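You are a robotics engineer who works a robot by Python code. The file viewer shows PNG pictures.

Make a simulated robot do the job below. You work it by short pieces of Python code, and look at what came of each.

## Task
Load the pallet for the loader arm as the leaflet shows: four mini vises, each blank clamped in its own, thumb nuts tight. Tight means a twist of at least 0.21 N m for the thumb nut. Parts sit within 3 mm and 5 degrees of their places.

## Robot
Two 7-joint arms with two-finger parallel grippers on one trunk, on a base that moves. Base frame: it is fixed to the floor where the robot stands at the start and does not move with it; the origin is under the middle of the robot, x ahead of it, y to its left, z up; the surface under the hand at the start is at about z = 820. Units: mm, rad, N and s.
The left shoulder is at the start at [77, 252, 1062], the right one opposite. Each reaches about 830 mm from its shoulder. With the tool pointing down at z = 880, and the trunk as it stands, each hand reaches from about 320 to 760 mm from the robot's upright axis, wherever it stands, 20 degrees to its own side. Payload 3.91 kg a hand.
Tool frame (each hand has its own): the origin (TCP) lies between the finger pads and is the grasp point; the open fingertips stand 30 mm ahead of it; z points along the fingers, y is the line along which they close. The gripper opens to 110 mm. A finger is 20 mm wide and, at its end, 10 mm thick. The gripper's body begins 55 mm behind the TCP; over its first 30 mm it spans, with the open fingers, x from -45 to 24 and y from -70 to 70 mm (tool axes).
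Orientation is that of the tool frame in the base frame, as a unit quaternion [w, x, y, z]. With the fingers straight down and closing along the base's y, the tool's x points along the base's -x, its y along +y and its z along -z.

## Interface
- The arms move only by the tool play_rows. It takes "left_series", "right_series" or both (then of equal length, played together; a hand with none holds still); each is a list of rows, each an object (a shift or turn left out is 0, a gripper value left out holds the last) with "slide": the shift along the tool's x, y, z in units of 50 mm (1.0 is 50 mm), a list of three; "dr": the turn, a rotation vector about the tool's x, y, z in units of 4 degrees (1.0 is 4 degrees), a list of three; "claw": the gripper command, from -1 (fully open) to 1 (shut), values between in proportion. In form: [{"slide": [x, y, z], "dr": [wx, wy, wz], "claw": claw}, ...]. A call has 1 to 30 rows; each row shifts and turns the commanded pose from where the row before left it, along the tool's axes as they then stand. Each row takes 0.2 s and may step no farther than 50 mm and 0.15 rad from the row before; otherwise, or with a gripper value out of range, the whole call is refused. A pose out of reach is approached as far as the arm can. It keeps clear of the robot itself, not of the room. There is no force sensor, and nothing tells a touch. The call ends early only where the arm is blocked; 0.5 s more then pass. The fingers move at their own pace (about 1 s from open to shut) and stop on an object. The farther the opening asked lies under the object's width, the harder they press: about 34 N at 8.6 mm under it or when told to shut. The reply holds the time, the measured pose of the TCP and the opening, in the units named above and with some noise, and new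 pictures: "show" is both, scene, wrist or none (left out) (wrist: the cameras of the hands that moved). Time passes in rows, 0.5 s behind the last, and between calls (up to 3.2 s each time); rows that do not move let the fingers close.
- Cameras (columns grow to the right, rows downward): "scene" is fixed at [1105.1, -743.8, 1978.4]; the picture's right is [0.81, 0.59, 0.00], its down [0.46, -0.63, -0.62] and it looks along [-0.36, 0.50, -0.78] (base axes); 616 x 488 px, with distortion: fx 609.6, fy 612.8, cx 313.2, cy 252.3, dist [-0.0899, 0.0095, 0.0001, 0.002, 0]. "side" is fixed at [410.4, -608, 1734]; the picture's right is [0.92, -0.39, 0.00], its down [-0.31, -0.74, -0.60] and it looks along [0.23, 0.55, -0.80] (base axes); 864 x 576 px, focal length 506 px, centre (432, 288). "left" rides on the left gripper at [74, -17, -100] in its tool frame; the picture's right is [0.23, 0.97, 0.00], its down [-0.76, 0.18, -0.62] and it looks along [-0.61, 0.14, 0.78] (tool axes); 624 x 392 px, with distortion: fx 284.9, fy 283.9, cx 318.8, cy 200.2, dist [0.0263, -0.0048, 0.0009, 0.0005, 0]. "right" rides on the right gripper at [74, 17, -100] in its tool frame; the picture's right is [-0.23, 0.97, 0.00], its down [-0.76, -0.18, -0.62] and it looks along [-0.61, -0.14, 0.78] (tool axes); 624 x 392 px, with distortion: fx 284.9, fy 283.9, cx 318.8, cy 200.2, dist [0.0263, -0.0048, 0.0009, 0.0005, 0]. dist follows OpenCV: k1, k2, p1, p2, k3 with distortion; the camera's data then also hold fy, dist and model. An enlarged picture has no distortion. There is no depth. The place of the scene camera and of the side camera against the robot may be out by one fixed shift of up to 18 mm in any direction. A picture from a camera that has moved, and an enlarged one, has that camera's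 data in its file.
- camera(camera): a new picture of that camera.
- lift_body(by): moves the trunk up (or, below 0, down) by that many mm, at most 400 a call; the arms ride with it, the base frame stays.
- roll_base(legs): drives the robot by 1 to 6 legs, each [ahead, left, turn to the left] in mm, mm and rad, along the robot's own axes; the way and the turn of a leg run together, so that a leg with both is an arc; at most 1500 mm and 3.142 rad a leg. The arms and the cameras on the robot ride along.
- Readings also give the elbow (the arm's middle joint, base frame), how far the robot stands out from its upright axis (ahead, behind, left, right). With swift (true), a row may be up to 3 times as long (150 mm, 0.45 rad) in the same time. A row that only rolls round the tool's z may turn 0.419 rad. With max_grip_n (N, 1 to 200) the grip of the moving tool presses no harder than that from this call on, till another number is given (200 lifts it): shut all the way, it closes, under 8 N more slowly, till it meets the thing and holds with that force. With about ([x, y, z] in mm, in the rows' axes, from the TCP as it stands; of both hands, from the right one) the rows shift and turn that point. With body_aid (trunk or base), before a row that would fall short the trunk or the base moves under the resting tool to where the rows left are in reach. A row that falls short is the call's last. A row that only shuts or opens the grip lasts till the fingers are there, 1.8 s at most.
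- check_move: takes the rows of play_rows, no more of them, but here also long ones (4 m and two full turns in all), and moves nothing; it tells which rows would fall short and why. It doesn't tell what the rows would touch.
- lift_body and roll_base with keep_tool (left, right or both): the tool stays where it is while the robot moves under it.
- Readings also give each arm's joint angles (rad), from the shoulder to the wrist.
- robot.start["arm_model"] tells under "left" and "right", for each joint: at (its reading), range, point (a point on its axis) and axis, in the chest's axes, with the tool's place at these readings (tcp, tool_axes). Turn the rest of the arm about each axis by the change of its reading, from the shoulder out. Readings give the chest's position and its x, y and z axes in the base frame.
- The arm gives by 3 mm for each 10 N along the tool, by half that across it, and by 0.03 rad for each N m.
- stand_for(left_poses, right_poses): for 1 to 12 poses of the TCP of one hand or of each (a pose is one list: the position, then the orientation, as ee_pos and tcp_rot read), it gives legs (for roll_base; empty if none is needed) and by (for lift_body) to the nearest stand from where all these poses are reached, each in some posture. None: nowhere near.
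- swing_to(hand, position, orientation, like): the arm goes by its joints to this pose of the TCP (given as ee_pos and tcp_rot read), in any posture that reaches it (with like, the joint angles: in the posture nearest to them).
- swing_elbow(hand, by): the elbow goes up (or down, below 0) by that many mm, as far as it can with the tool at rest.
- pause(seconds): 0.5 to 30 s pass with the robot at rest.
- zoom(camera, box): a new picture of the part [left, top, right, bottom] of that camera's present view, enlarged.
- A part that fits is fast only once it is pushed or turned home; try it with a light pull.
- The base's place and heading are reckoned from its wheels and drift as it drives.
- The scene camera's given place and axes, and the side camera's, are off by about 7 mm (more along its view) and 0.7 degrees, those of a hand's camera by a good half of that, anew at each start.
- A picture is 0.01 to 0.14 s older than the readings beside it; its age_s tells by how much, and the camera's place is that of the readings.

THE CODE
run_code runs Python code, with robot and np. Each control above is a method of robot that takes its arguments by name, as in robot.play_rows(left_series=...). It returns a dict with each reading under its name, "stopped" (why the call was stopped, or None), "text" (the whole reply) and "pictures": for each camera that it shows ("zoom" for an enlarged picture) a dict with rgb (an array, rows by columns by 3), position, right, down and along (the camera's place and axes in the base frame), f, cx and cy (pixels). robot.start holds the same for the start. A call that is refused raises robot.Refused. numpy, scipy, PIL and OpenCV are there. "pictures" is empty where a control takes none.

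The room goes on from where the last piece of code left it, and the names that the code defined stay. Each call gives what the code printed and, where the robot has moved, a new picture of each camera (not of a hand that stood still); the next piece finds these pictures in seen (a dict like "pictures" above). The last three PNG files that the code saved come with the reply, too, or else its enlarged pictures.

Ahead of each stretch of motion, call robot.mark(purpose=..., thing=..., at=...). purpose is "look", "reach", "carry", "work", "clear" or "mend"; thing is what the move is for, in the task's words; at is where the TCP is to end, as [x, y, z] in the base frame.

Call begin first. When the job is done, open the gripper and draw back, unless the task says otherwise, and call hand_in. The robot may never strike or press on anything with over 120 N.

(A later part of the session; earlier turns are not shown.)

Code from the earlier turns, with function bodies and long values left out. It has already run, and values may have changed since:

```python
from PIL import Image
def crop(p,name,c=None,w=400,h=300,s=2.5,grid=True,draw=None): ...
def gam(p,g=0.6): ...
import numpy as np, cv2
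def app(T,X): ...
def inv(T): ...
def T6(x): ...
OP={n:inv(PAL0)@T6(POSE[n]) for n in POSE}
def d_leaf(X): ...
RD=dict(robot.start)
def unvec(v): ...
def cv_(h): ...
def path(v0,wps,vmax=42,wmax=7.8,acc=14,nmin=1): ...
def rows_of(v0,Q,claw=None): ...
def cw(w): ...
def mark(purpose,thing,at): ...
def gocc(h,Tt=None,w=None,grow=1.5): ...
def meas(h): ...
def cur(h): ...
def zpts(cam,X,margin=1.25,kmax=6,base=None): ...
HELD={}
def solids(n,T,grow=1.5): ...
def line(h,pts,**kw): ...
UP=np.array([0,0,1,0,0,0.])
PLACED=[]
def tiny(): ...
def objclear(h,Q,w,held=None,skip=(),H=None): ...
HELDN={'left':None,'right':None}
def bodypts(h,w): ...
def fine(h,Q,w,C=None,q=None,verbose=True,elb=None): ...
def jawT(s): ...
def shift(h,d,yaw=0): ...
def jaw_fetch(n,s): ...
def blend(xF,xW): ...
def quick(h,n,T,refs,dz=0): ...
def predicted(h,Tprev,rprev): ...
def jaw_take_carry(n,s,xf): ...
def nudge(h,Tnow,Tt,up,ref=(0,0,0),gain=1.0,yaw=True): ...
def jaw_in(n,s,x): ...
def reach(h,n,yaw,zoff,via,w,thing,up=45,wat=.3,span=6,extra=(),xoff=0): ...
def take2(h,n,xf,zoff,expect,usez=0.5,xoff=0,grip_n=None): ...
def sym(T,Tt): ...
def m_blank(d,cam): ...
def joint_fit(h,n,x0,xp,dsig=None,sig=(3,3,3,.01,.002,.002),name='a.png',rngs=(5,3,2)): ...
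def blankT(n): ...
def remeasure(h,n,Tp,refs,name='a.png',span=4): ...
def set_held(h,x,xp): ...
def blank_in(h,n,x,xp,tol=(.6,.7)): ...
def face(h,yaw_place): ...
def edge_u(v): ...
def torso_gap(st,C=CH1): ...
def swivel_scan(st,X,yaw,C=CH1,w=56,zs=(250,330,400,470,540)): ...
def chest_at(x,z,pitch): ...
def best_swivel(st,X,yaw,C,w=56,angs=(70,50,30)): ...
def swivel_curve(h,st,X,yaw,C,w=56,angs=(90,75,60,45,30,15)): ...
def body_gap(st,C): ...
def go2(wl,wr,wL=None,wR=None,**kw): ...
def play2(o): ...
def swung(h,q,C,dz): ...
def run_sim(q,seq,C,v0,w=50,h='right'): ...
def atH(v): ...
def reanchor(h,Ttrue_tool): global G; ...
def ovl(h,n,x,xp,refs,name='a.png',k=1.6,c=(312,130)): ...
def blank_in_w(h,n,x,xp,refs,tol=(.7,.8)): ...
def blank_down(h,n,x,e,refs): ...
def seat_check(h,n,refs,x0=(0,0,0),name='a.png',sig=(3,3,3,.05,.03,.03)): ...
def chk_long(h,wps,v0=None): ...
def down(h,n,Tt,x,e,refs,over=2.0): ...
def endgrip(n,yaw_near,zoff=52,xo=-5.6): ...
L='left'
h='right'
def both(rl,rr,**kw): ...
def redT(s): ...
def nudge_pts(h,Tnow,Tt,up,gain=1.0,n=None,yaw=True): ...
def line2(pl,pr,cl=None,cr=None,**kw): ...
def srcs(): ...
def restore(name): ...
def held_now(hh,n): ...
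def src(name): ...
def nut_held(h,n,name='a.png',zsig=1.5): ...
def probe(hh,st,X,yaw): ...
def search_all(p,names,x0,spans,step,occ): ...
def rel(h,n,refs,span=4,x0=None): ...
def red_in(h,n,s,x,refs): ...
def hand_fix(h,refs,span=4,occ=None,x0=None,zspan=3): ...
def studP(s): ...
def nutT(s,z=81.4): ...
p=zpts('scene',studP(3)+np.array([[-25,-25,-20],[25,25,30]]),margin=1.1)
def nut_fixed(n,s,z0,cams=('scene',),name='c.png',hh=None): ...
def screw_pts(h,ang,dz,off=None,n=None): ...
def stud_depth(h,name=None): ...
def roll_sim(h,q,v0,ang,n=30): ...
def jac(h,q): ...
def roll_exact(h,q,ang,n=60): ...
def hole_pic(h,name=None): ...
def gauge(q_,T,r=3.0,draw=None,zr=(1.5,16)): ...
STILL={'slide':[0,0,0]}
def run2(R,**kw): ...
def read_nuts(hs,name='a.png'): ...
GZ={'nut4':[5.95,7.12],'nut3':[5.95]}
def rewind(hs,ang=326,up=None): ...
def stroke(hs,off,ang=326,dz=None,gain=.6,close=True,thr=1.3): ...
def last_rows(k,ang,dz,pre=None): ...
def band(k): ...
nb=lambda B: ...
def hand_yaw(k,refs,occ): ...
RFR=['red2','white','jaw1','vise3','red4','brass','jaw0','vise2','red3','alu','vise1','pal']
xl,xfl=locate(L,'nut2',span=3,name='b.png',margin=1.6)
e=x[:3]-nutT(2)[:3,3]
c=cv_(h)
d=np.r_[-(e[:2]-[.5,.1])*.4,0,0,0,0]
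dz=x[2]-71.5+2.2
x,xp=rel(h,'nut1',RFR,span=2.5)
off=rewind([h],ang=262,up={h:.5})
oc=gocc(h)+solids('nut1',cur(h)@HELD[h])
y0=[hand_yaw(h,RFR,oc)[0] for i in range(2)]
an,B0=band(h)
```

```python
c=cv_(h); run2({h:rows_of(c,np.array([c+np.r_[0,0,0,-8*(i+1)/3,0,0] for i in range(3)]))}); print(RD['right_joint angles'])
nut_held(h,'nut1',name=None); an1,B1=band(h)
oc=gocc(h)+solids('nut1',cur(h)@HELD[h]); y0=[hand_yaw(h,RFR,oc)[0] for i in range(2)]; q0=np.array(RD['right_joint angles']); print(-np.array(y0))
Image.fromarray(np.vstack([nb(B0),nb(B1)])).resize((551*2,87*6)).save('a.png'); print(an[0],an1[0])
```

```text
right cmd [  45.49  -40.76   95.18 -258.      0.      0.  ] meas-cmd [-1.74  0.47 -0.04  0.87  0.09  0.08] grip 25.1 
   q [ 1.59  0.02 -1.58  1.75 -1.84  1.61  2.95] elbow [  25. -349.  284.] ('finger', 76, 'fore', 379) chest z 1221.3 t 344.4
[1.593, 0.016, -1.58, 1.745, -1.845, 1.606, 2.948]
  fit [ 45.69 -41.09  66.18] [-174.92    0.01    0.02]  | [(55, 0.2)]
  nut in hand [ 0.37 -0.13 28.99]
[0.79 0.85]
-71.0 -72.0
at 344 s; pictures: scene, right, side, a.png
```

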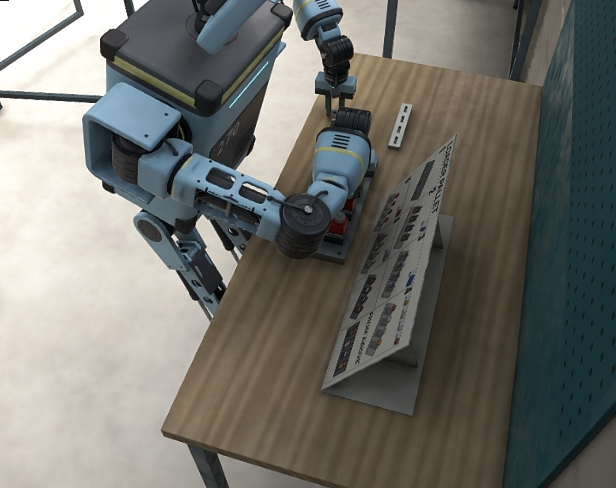

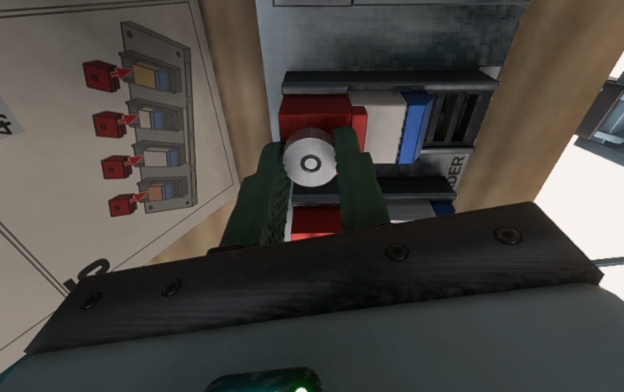

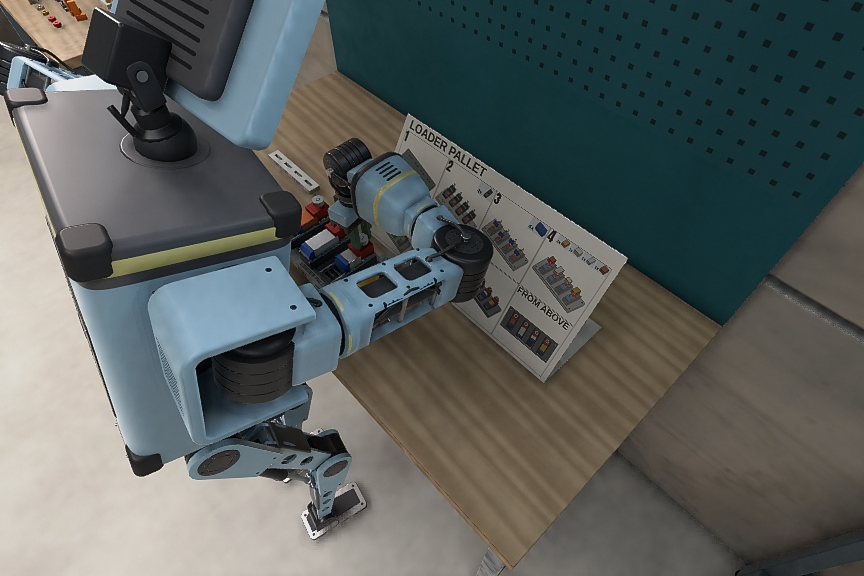

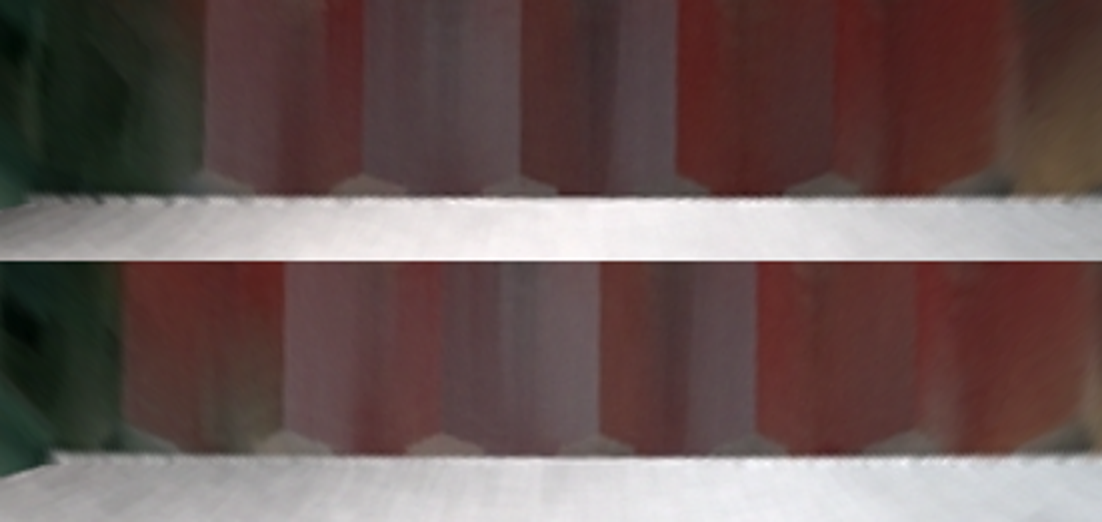

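```python
OP['nut1']=nutT(2,65.85); HELDN[h]=None; PLACED.append('nut1')
shift(L,meas(L)[:3,3]+[.9,.7,-1.7]-cur(L)[:3,3])
cr=cv_(h); cl=cv_(L)
vl=cl.copy(); vl[3]=249; vl[:3]+=nutT(1)[:3,3]+[0,0,10]-(unvec(vl)@HELD[L])[:3,3]
wl=[cl+np.r_[3,0,23,0,0,0],[-35,305,85,125],[38,205,140,185],vl+np.r_[0,14,26,-8,0,0],vl]
wr=[cr+UP*48,[35,-170,165,-235],[5,-340,165,-200]]
Ql=path(cl,wl); Qr=path(cr,wr); print(len(Ql),len(Qr))
objclear(L,Ql,26,held='nut2'); objclear(h,Qr,50); out,q=fine(h,Qr,50); out,ql_=fine(L,Ql,26)
R={h:[{'claw':cw(50)}]+rows_of(cr,Qr),L:[STILL]+rows_of(cl,Ql)}
n_=max(map(len,R.values())); print(robot.check_move(**{k+'_series':r_+[STILL]*(n_-len(r_)) for k,r_ in R.items()})['text'])
print(roll_exact(L,ql_,-326))
print([round(np.linalg.norm(Ql[i][:3]-Qr[min(i,len(Qr)-1)][:3])) for i in range(len(Ql))])
tiny()
```

```text
24 12
 gaps [(11.0, 'vise1'), (27.0, 'red3'), (32.2, 'nut3'), (33.5, 'vise4')] leaflet 91
 gaps [(11.4, 'nut1'), (18.2, 'red2'), (21.2, 'vise3'), (31.0, 'white')] leaflet 75
 leaflet: hand [ 68.  81.  93.  99. 104. 109. 116. 123. 132. 139. 145. 147.] 
          arm [134. 145. 155. 161. 168. 174. 182. 190. 196. 201. 205. 207.] 
 wall 382.0 err 0.0 q [ 1.68  0.99 -1.44  2.36 -1.66  1.63  1.58] elbow [-125. -620.  340.]
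 leaflet: hand [284. 285. 273. 262. 253. 247. 237. 227. 218. 211. 206. 201. 189. 176. 162. 147. 133. 120. 110. 103.  99.  96.  89.  85.] 
          arm [375. 377. 368. 359. 350. 341. 330. 317. 304. 290. 276. 263. 250. 239. 228. 214. 198. 183. 172. 165. 162. 160. 152. 148.] 
 wall 358.0 err 0.0 q [ 1.87  0.78 -1.8   2.32 -1.73  1.4   2.89] elbow [ 50. 344. 367.]
every row is in reach
(array([ 2.08,  0.72, -2.04,  2.32, -1.68,  1.22, -2.78]), array([376., 385., 394., 402., 410., 418.]))
[416, 411, 424, 449, 474, 498, 521, 543, 564, 578, 582, 577, 563, 548, 531, 511, 490, 467, 445, 424, 406, 394, 388, 386]
at 344 s; pictures: scene, side, z.png
```

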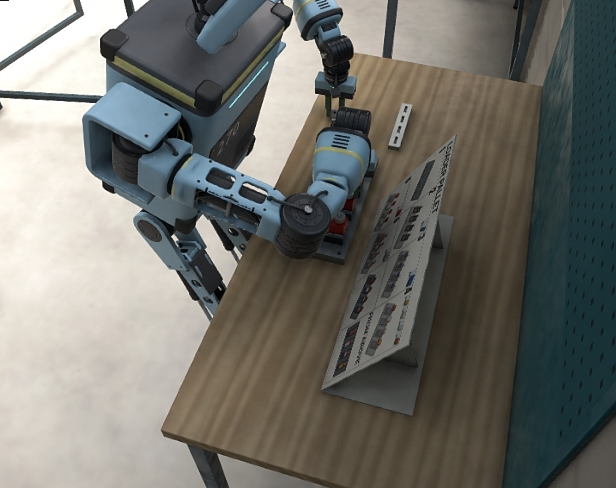

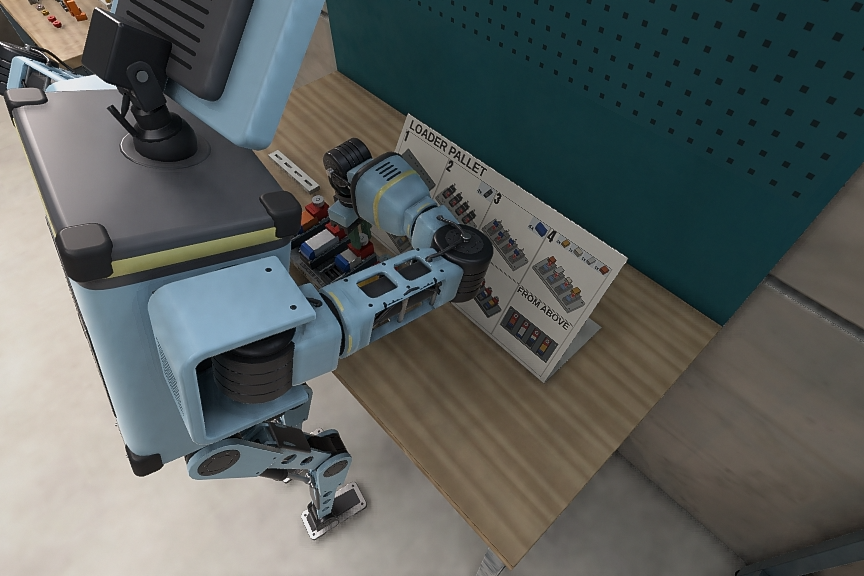

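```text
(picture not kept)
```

```python
mark('clear','thumb nut on the nylon vise',Qr[-1])
run2({h:[{'claw':cw(50)}]}); print('spring back',np.round(np.array(RD['right_joint angles'])-q0,3).tolist()); assert RD['right_grip_width']>45
mark('carry','last thumb nut to its stud',vl)
run2({h:rows_of(cr,Qr),L:rows_of(cl,Ql)})
RFL=['red3','alu','jaw2','vise1','red1','copper','jaw3','vise4','red2','white','vise3','pal']
nut_held(L,'nut2',name=None); xl,xpl=rel(L,'nut2',RFL,span=3.5); print(xl[:3]-nutT(1)[:3,3]); ovl(L,'nut2',xl,xpl,RFL,name='a.png',k=1.8)
```

```text
right cmd [  45.49  -40.76   95.18 -258.      0.      0.  ] meas-cmd [ 0.07  0.45 -0.44 -0.31  0.    0.  ] grip 50.2 
   q [ 1.59  0.01 -1.58  1.74 -1.84  1.61  2.96] elbow [  25. -346.  281.] ('finger', 64, 'fore', 378) chest z 1221.3 t 345.2
spring back [0.0, -0.002, 0.002, -0.003, 0.0, 0.0, 0.014]
right cmd [   5. -340.  165. -200.    0.    0.] meas-cmd [-2.01 -1.28 -0.56 -0.35  0.07 -0.15] grip 50.2 
   q [ 1.68  1.   -1.44  2.36 -1.66  1.62  1.58] elbow [-131. -621.  342.] ('finger', 153, 'cam', 395) chest z 1222.5 t 350.5
left cmd [ 45.27  40.83 120.63 249.     0.     0.  ] meas-cmd [-1.72  0.31  1.11 -0.35 -0.31 -0.14] grip 25.1 
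   q [ 1.92  0.77 -1.86  2.33 -1.73  1.36  2.9 ] elbow [ 49. 346. 381.] ('finger', 91, 'fore', 370) chest z 1222.5 t 350.5
  fit [45.49 41.08 91.47] [137.08   0.12   0.11]  | [(55, 0.36)]
  nut in hand [ 0.31  0.12 29.16]
  rel nut2 [44.38 42.26 90.8 ] 136.58 true-reading [ 0.62  0.9  -1.78]
[-1.08  1.28  9.4 ]
at 350 s; pictures: scene, right, left, side, a.png
```

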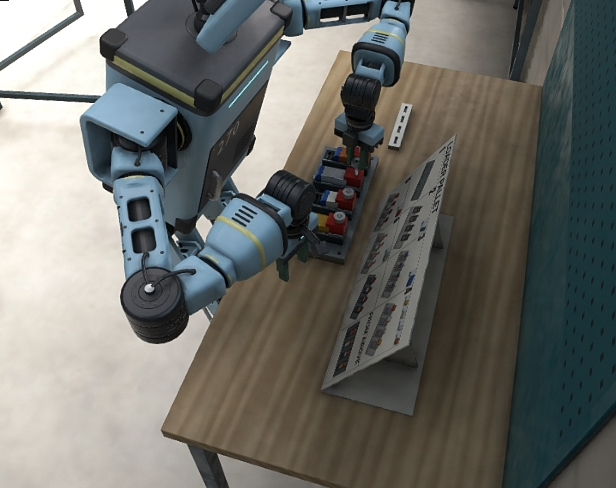

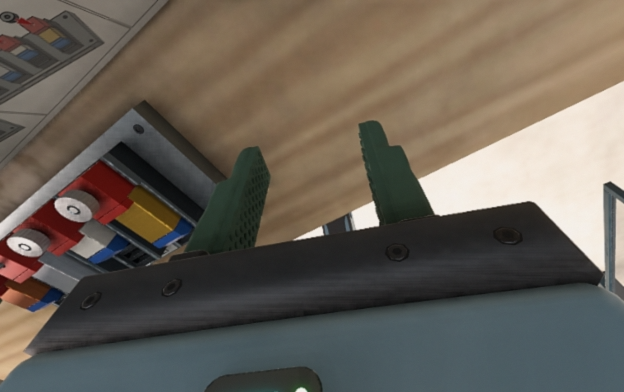

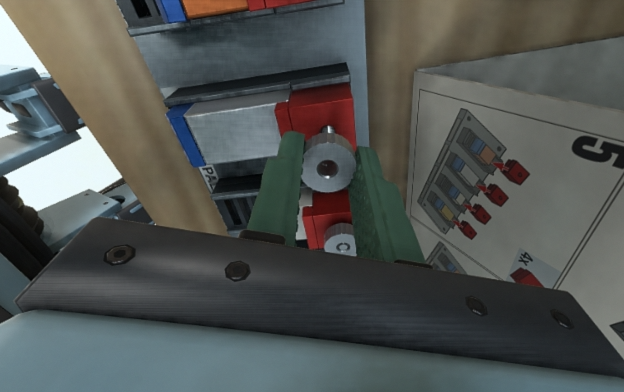

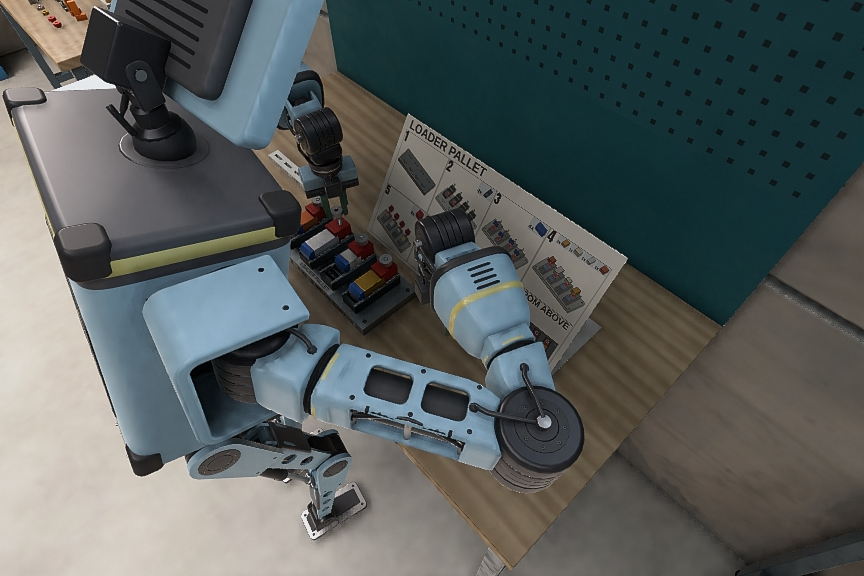

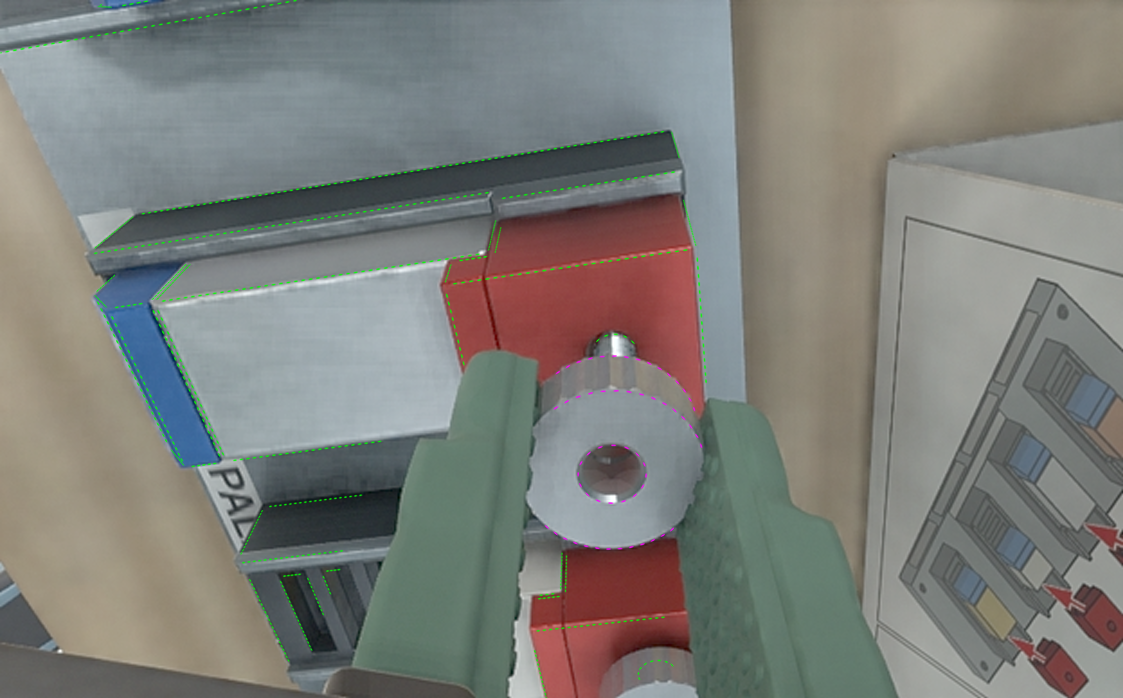

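```python
line(L,nudge_pts(L,T6(xl),nutT(1),3.2,n=3,yaw=False,gain=.7))
xl,xpl=rel(L,'nut2',RFL,span=2.5); el=xl[:3]-nutT(1)[:3,3]; print(el)
assert np.hypot(*el[:2])<1.35 and el[2]>0.8
cl=cv_(L); dl=np.r_[-el[:2]*.55,0,0,0,0]
line(L,[cl+dl-UP*z*(el[2]+5) for z in(.1,.34,.63,.87,1)])
nut_held(L,'nut2',name=None); xl,xpl=rel(L,'nut2',RFL,span=2.5); el=xl[:3]-nutT(1)[:3,3]; print(el)
assert el[2]<-3
cl=cv_(L); dl=np.r_[-el[:2]*.4,0,0,0,0]; dz=xl[2]-71.2+2.0
line(L,[cl+dl-UP*z*dz for z in(.25,.55,.82,1)])
read_nuts([L]); xl,xpl=rel(L,'nut2',RFL,span=2.5); print(xl[:3]-nutT(1)[:3,3])
```

```text
left cmd [ 44.91  41.12 113.76 249.     0.     0.  ] meas-cmd [-2.67 -0.36  4.18 -0.19 -0.42 -0.19] grip 25.1 
   q [ 1.9   0.76 -1.86  2.33 -1.74  1.35  2.9 ] elbow [ 52. 341. 377.] ('finger', 89, 'fore', 369) chest z 1222.5 t 351.5
  rel nut2 [44.19 41.21 86.19] 136.64 true-reading [ 1.73  0.24 -2.59]
[-1.27  0.23  4.79]
left cmd [ 45.61  41.   103.96 249.     0.     0.  ] meas-cmd [-3.33 -1.    3.88 -0.35 -0.37 -0.29] grip 25.1 
   q [ 1.88  0.76 -1.87  2.31 -1.77  1.34  2.9 ] elbow [ 52. 339. 370.] ('finger', 84, 'fore', 369) chest z 1222.5 t 352.9
  fit [45.83 41.27 74.81] [137.08   0.09   0.08]  | [(55, 0.36)]
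  nut in hand [ 0.33  0.1  29.16]
  rel nut2 [45.26 40.8  76.56] 136.54 true-reading [ 2.77  0.58 -2.12]
[-0.2  -0.18 -4.84]
left cmd [ 45.69  41.07  96.6  249.     0.     0.  ] meas-cmd [-2.28 -1.48  4.24 -0.35 -0.43 -0.45] grip 25.2 
   q [ 1.87  0.76 -1.88  2.31 -1.78  1.34  2.9 ] elbow [ 51. 340. 368.] ('finger', 80, 'fore', 368) chest z 1222.6 t 353.8
  fit [45.91 41.27 67.27] [137.08  -0.08  -0.11]  | [(55, 0.24)]
  nut in hand [ 0.26  0.13 29.34]
  gauge nut2 [6.0] 45
  rel nut2 [45.5  40.91 70.41] 136.64 true-reading [ 1.9   1.15 -1.1 ]
[  0.04  -0.08 -10.99]
at 354 s; pictures: scene, left, side, a.png
```

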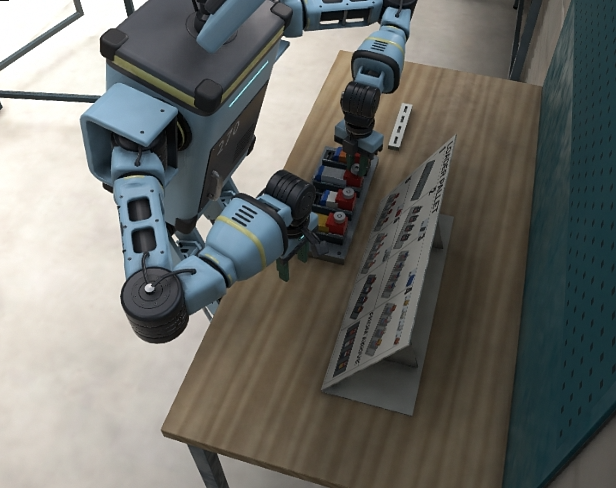

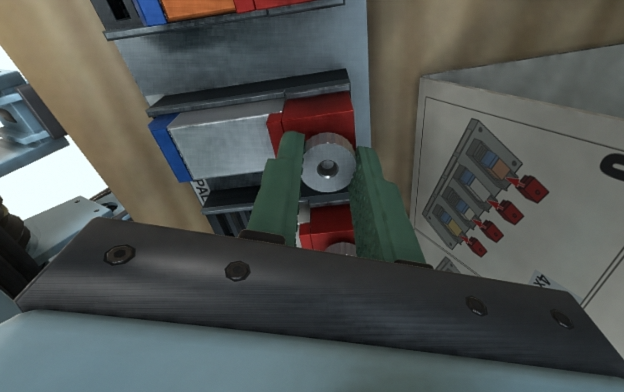

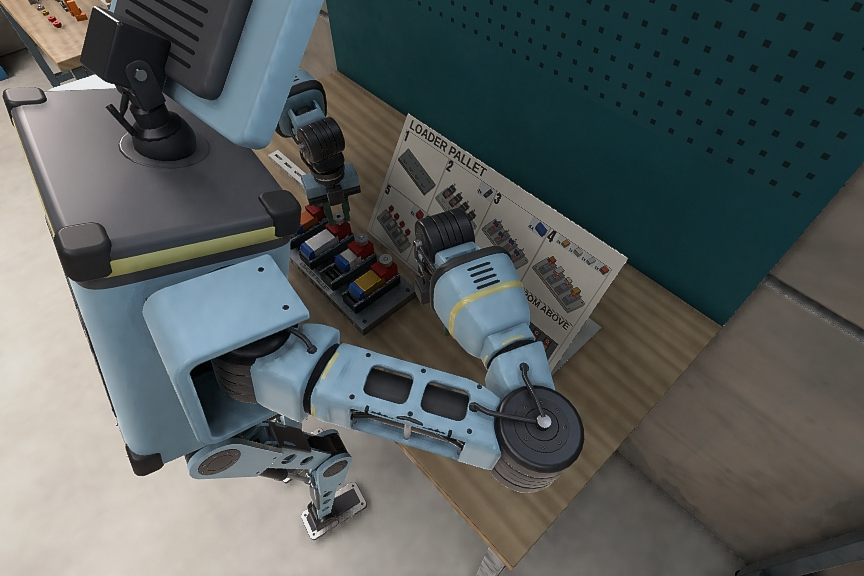

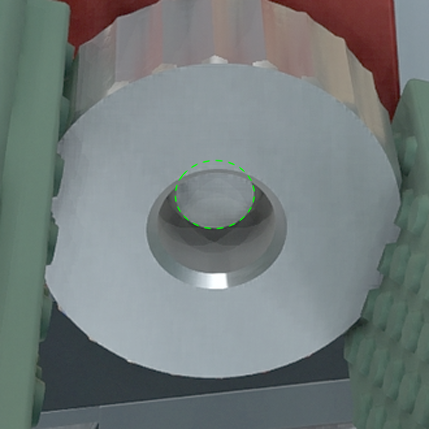

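```python
mark('work','thumb nut on the alu vise',cv_(L))
pts=screw_pts(L,-326,1.1); objclear(L,pts,38,skip=('red3','vise1')); print(round(min(d_leaf(app(unvec(v_),bodypts(L,38))).min() for v_ in pts)))
run2({L:rows_of(cv_(L),np.array(pts))}); read_nuts([L])
assert GZ['nut2'][-1]-GZ['nut2'][-2]>.85
for k in range(3):
    off=rewind([L],up={L:1.4 if k==0 else 0})
    assert np.hypot(*off[L][:2])<3
    stroke([L],off); print(RD['left_joint angles'])
    assert GZ['nut2'][-1]-GZ['nut2'][-2]>.8
```

```text
gaps [(18.6, 'alu'), (26.8, 'red2'), (27.1, 'red1'), (30.8, 'nut1')] leaflet 73
67
left cmd [ 45.69  41.07  95.5  -77.     0.     0.  ] meas-cmd [-1.02 -0.34  5.54 -0.28 -0.16  0.01] grip 25.1 
   q [ 2.17  0.63 -2.22  2.3  -1.7   1.06 -2.74] elbow [ 63. 308. 442.] ('finger', 78, 'fore', 363) chest z 1222.4 t 357.3
  fit [45.79 41.29 66.18] [171.08  -0.15   0.  ]  | [(55, 0.29)]
  nut in hand [ 0.19  0.15 29.32]
  gauge nut2 [6.0, 7.1] 102
left cmd [ 45.69  41.07  96.9  249.     0.     0.  ] meas-cmd [-3.34 -0.88  1.94 -0.03 -0.31 -0.14] grip 38.0 
   q [ 1.88  0.75 -1.9   2.31 -1.79  1.33  2.92] elbow [ 56. 340. 369.] ('finger', 75, 'fore', 369) chest z 1221.1 t 361.0
  nut in the open left hand [ 0.07  2.34 26.97]
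left cmd [ 47.02  40.61  96.67 -77.     0.     0.  ] meas-cmd [-3.19  0.43  1.97 -0.54 -0.24  0.1 ] grip 25.1 
   q [ 2.17  0.63 -2.22  2.3  -1.7   1.06 -2.75] elbow [ 64. 311. 442.] ('finger', 78, 'fore', 364) chest z 1222.8 t 364.8
  fit [47.35 39.76 67.96] [171.08  -0.17  -0.11]  | [(53, 0.45)]
  nut in hand [-0.91  0.13 28.71]
  gauge nut2 [6.0, 7.1, 8.25] 123
[2.169, 0.634, -2.222, 2.3, -1.702, 1.059, -2.747]
left cmd [ 47.02  40.61  96.67 249.     0.     0.  ] meas-cmd [-2.79 -1.42  1.37 -0.19 -0.51  0.02] grip 38.1 
   q [ 1.88  0.75 -1.9   2.3  -1.78  1.32  2.9 ] elbow [ 54. 340. 369.] ('finger', 73, 'fore', 367) chest z 1221.5 t 368.6
  nut in the open left hand [ 0.99 -1.   29.2 ]
left cmd [ 46.67  41.38  95.54 -77.     0.     0.  ] meas-cmd [-2.99 -1.04  2.9  -0.13 -0.49  0.03] grip 26.3 
   q [ 2.17  0.64 -2.23  2.3  -1.71  1.05 -2.74] elbow [ 63. 309. 441.] ('finger', 77, 'fore', 364) chest z 1222.2 t 372.5
  fit [46.9  41.13 66.92] [171.08  -0.27  -0.1 ]  | [(57, 0.38)]
  nut in hand [-0.3   0.16 28.62]
  gauge nut2 [6.0, 7.1, 8.25, 9.3] 122
[2.168, 0.635, -2.227, 2.3, -1.71, 1.051, -2.744]
left cmd [ 46.67  41.38  95.54 249.     0.     0.  ] meas-cmd [-3.59 -1.24  3.4   0.21 -0.22 -0.35] grip 38.2 
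   q [ 1.87  0.75 -1.89  2.3  -1.8   1.33  2.91] elbow [ 55. 339. 365.] ('finger', 74, 'fore', 370) chest z 1222.6 t 376.2
  nut in the open left hand [ 0.09  0.51 29.  ]
left cmd [ 46.67  41.38  94.41 -77.     0.     0.  ] meas-cmd [-2.8  -1.1   4.24 -0.38 -0.57 -0.04] grip 26.8 
   q [ 2.19  0.63 -2.24  2.31 -1.7   1.04 -2.74] elbow [ 62. 306. 442.] ('finger', 76, 'fore', 363) chest z 1219.3 t 379.9
  fit [46.83 41.4  65.25] [171.09  -0.33  -0.1 ]  | [(60, 0.29)]
  nut in hand [-0.02  0.15 29.15]
  gauge nut2 [6.0, 7.1, 8.25, 9.3, 10.45] 129
[2.194, 0.63, -2.236, 2.307, -1.7, 1.042, -2.74]
at 380 s; pictures: scene, left, side, a.png
```

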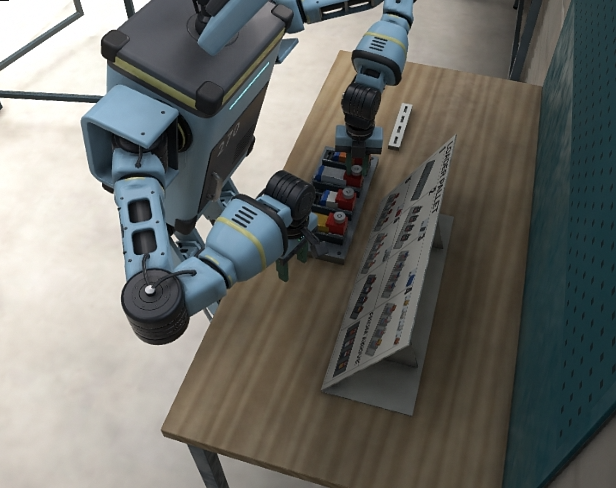

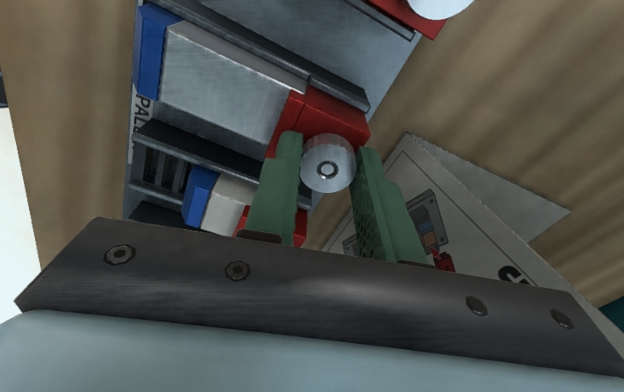

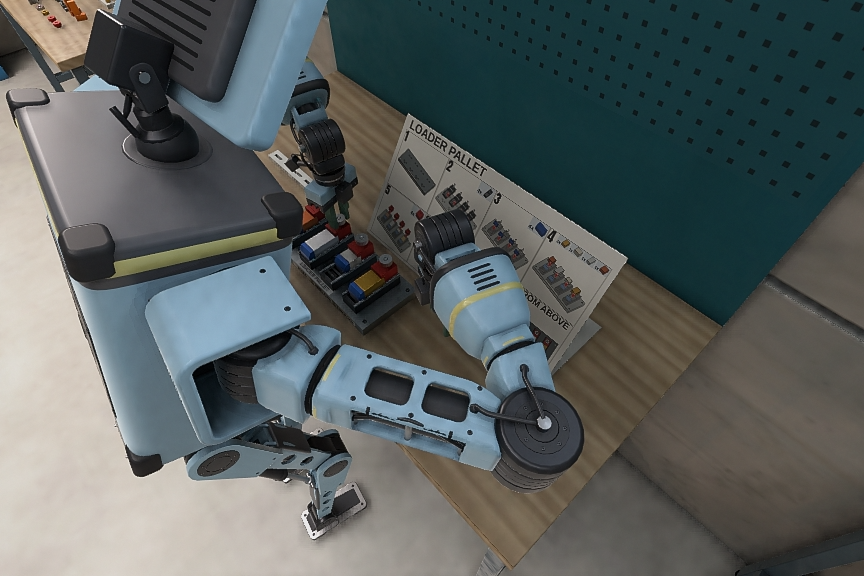

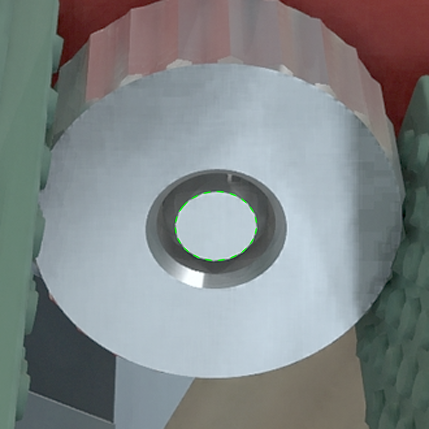

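```python
off=rewind([L],ang=285,up={L:.3}); assert np.hypot(*off[L][:2])<3
stroke([L],off,ang=262,dz={L:.55}); print(RD['left_joint angles'])
an,B0=band(L)
```

```text
left cmd [ 46.67  41.38  94.71 208.     0.     0.  ] meas-cmd [-3.08 -1.    4.04 -0.1  -0.32 -0.37] grip 37.7 
   q [ 1.92  0.74 -1.94  2.31 -1.78  1.29  2.2 ] elbow [ 56. 340. 378.] ('finger', 84, 'cam', 362) chest z 1221.4 t 383.2
  nut in the open left hand [-0.19 -0.12 29.03]
left cmd [ 46.67  41.38  94.16 -54.     0.     0.  ] meas-cmd [-2.06 -1.69  1.29 -0.08 -0.25  0.05] grip 26.4 
   q [ 2.16  0.64 -2.22  2.3  -1.71  1.06 -2.34] elbow [ 62. 308. 440.] ('finger', 78, 'fore', 363) chest z 1221.5 t 386.3
  fit [46.76 41.49 66.08] [-165.91   -0.14    0.02]  | [(58, 0.32)]
  nut in hand [ 0.04  0.14 28.08]
  gauge nut2 [6.0, 7.1, 8.25, 9.3, 10.45, 11.05] 122
[2.157, 0.635, -2.218, 2.297, -1.714, 1.061, -2.337]
at 386 s; pictures: scene, left, side, a.png
```

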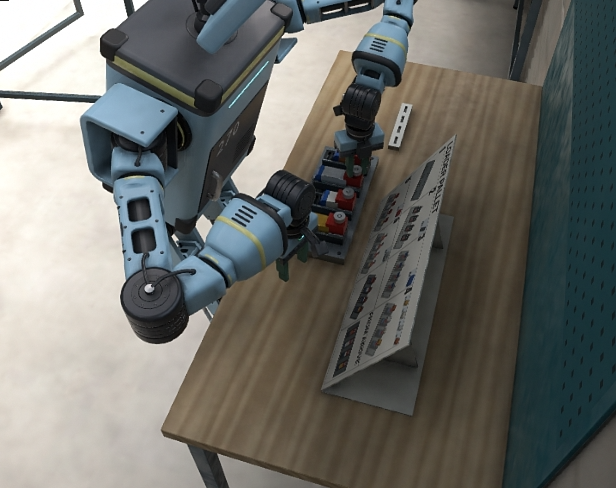

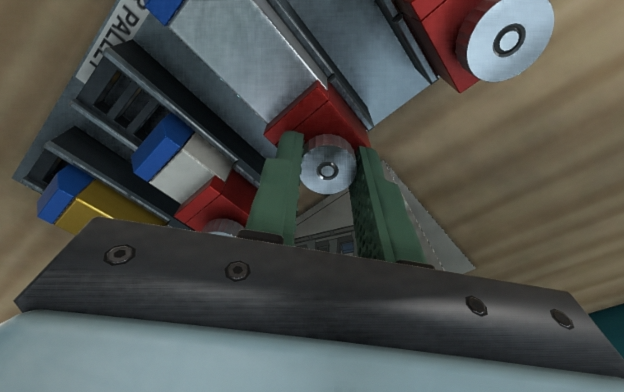

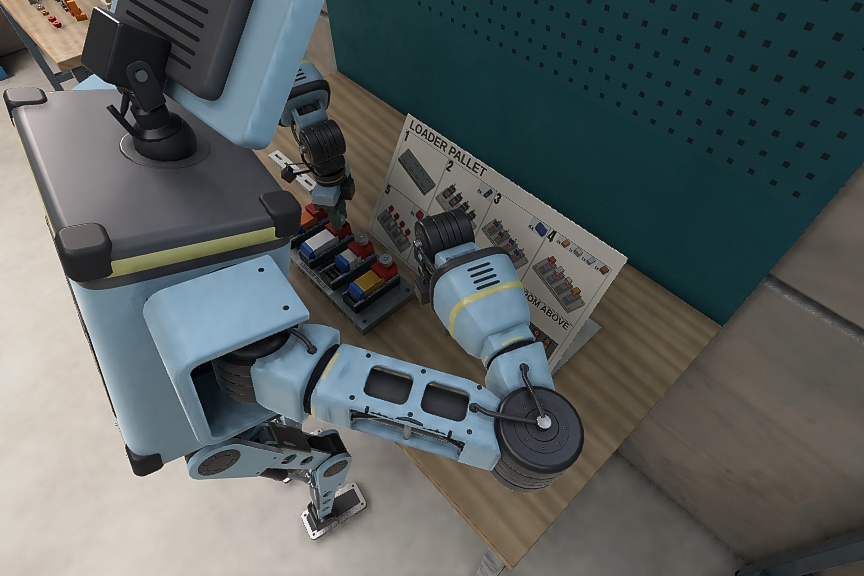

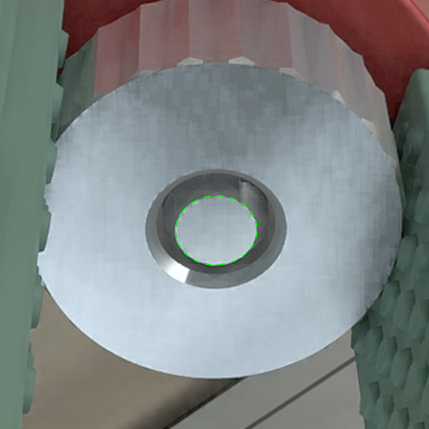

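```python
c=cv_(L); qa=np.array(RD['left_joint angles']); run2({L:rows_of(c,np.array([c+np.r_[0,0,0,-14*(i+1)/3,0,0] for i in range(3)]))}); q0=np.array(RD['left_joint angles']); print(np.round(q0-qa,3).tolist(),np.radians(14))
nut_held(L,'nut2',name=None); an1,B1=band(L)
Image.fromarray(np.vstack([nb(B0),nb(B1)])).resize((551*2,87*6)).save('a.png'); print(an[0],an1[0])
```

```text
left cmd [ 46.67  41.38  94.16 -68.     0.     0.  ] meas-cmd [-2.   -0.97  0.09  0.56 -0.24  0.08] grip 25.7 
   q [ 2.16  0.63 -2.22  2.3  -1.71  1.06 -2.56] elbow [ 64. 308. 438.] ('finger', 77, 'fore', 363) chest z 1221.5 t 387.2
[0.004, -0.001, -0.004, 0.003, 0.0, -0.002, -0.227] 0.24434609527920614
  fit [47.23 40.45 66.13] [-179.91   -0.13    0.02]  | [(56, 0.3)]
  nut in hand [-1.07  0.17 28.03]
-39.0 -39.0
at 387 s; pictures: scene, left, side, a.png
```

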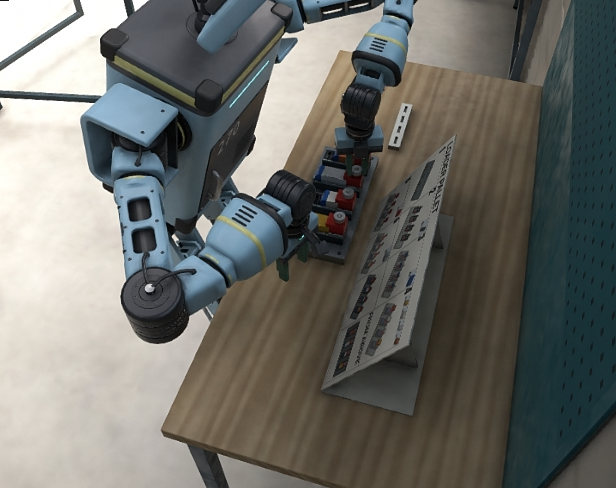

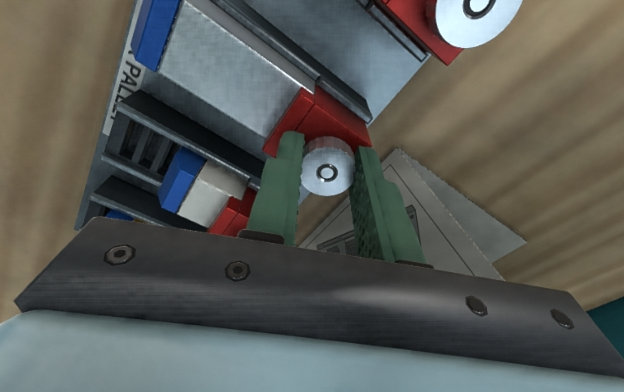

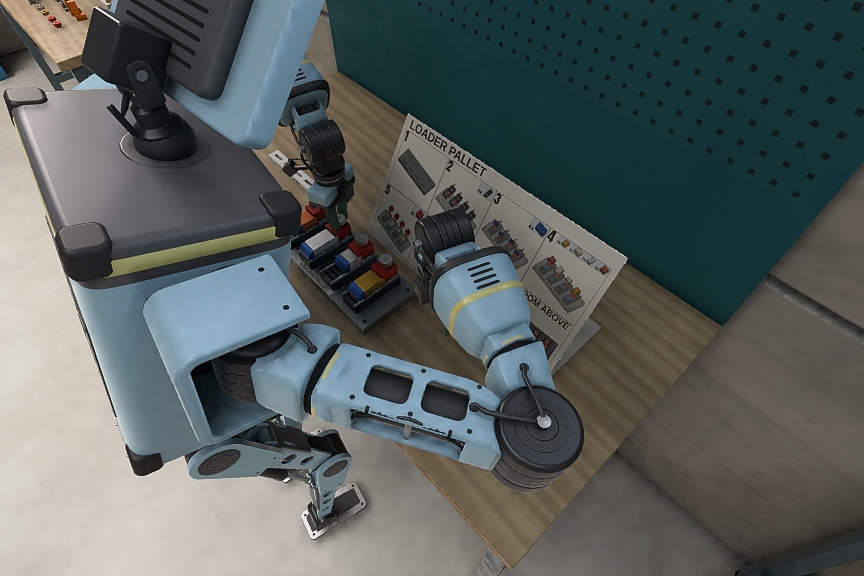

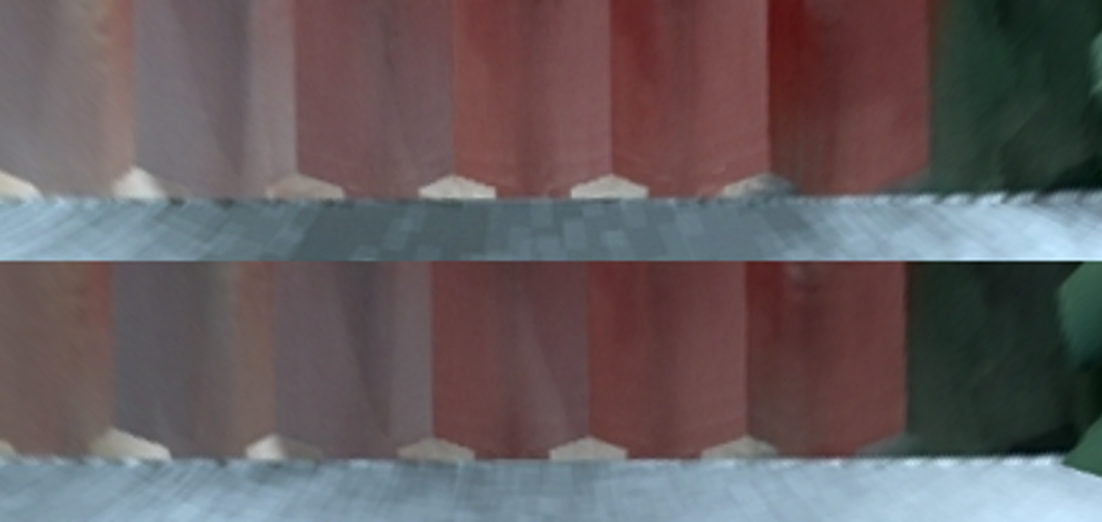

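```python
OP['nut2']=nutT(1,65.85); HELDN[L]=None; PLACED.append('nut2')
cl=cv_(L); wl=[cl+UP*55,[65,175,215,-72]]
Ql=path(cl,wl); objclear(L,Ql,50); out,q=fine(L,Ql,50)
mark('clear','thumb nut on the alu vise',Ql[-1])
run2({L:[{'claw':cw(50)}]}); print('spring back',np.round(np.array(RD['left_joint angles'])-q0,3).tolist()); assert RD['left_grip_width']>45
run2({L:rows_of(cl,Ql)})
p=zpts('side',[[-70,-190,0],[70,190,80],[-70,190,0],[70,-190,80]],margin=1.05); crop(gam(p),'a.png',c=(432,288),w=864,h=576,s=1.4,grid=False)
p=zpts('scene',[[-70,-190,0],[70,190,80],[-70,190,0],[70,-190,80]],margin=1.05); crop(gam(p),'b.png',c=(308,244),w=616,h=488,s=1.8,grid=False)
```

```text
gaps [(10.3, 'nut2'), (17.1, 'red3'), (20.1, 'vise1'), (30.1, 'alu')] leaflet 73
 leaflet: hand [ 67.  80.  98. 112. 130. 148. 161. 168.] 
          arm [140. 153. 170. 182. 198. 212. 223. 228.] 
 wall 369.0 err 20.5 q [ 1.34  1.1  -0.84  2.39 -1.57  1.94 -3.  ] elbow [-42. 432. 306.]
left cmd [ 46.67  41.38  94.16 -68.     0.     0.  ] meas-cmd [-4.22 -2.4   2.19 -0.41 -0.73 -0.09] grip 49.9 
   q [ 2.16  0.64 -2.22  2.31 -1.72  1.06 -2.58] elbow [ 62. 308. 440.] ('finger', 69, 'fore', 365) chest z 1221.6 t 387.7
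spring back [0.001, 0.003, 0.002, 0.006, -0.005, -0.003, -0.014]
Traceback (most recent call last):
  File "code198", line 7, in <module>
    run2({L:rows_of(cl,Ql)})
    ~~~~^^^^^^^^^^^^^^^^^^^^
  File "code175", line 6, in run2
    t=robot.check_move(**{k+'_series':r_ for k,r_ in R.items()})['text']; assert t=='every row is in reach',t
                                                                                 ^^^^^^^^^^^^^^^^^^^^^^^^^^
AssertionError: left hand would fall short: row 6, 7, 8 (row 6: joint 7 at its end (1 is at the shoulder); short by 8.0 mm and 0.0 rad; another posture of the arm reaches the last pose; with body_aid the robot looks for a place from which the rows are in reach)
at 388 s; pictures: scene, left, side
```

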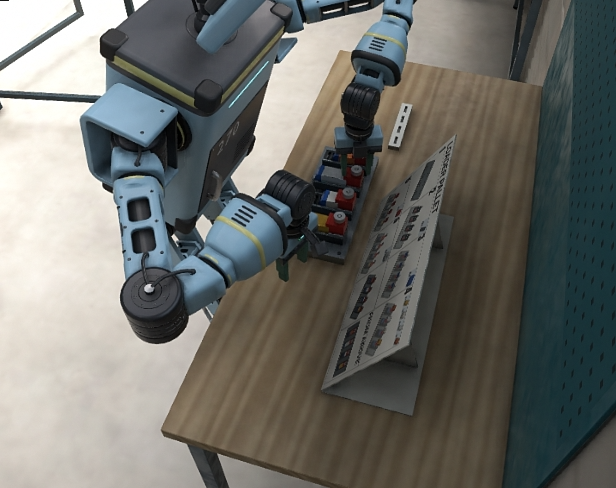

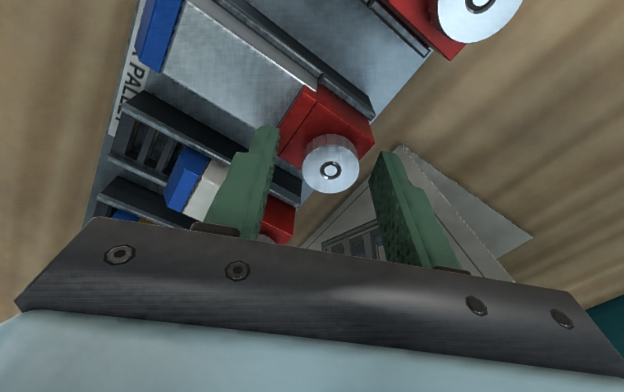

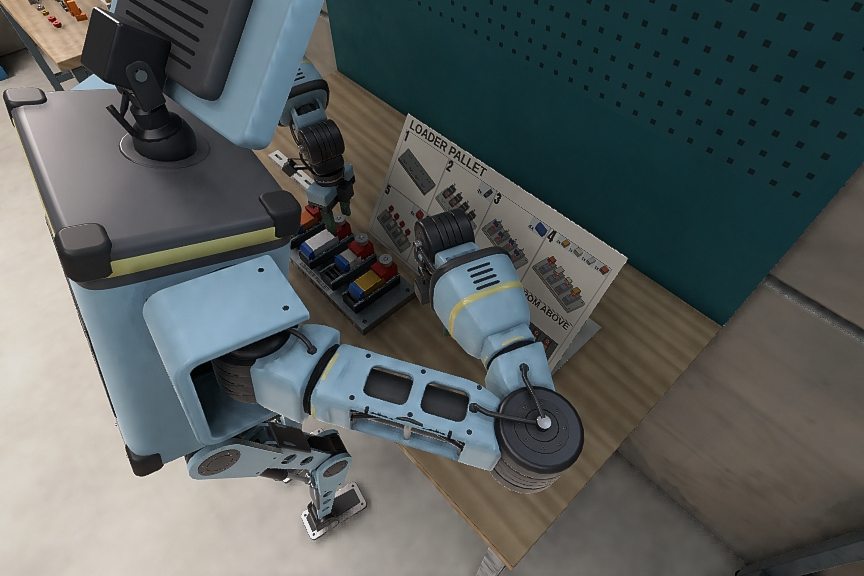

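```python
wl=[cl+UP*55,[55,140,220,-12]]
Ql=path(cl,wl); objclear(L,Ql,50); out,q=fine(L,Ql,50)
mark('clear','thumb nut on the alu vise',Ql[-1])
run2({L:rows_of(cl,Ql)})
p=zpts('side',[[-70,-190,0],[70,190,80],[-70,190,0],[70,-190,80]],margin=1.05); crop(gam(p),'a.png',c=(432,288),w=864,h=576,s=1.4,grid=False)
p=zpts('scene',[[-70,-190,0],[70,190,80],[-70,190,0],[70,-190,80]],margin=1.05); crop(gam(p),'b.png',c=(308,244),w=616,h=488,s=1.8,grid=False)
```

```text
gaps [(10.3, 'nut2'), (17.0, 'red3'), (20.1, 'vise1'), (30.0, 'alu')] leaflet 73
 leaflet: hand [ 67.  80.  99. 112. 122. 133. 145. 157. 163. 161. 160. 160.] 
          arm [140. 153. 172. 182. 187. 193. 198. 203. 209. 214. 217. 219.] 
 wall 370.0 err 0.0 q [ 2.55  1.06 -2.21  2.39 -1.37  1.33 -2.02] elbow [-46. 424. 477.]
left cmd [ 55. 140. 220. -12.   0.   0.] meas-cmd [-0.92  0.49  2.44 -0.44 -0.36 -0.01] grip 49.9 
   q [ 2.52  1.08 -2.15  2.4  -1.36  1.36 -2.02] elbow [-44. 427. 468.] ('finger', 166, 'wrist', 373) chest z 1220.5 t 390.5
at 391 s; pictures: scene, left, side, a.png, b.png
```

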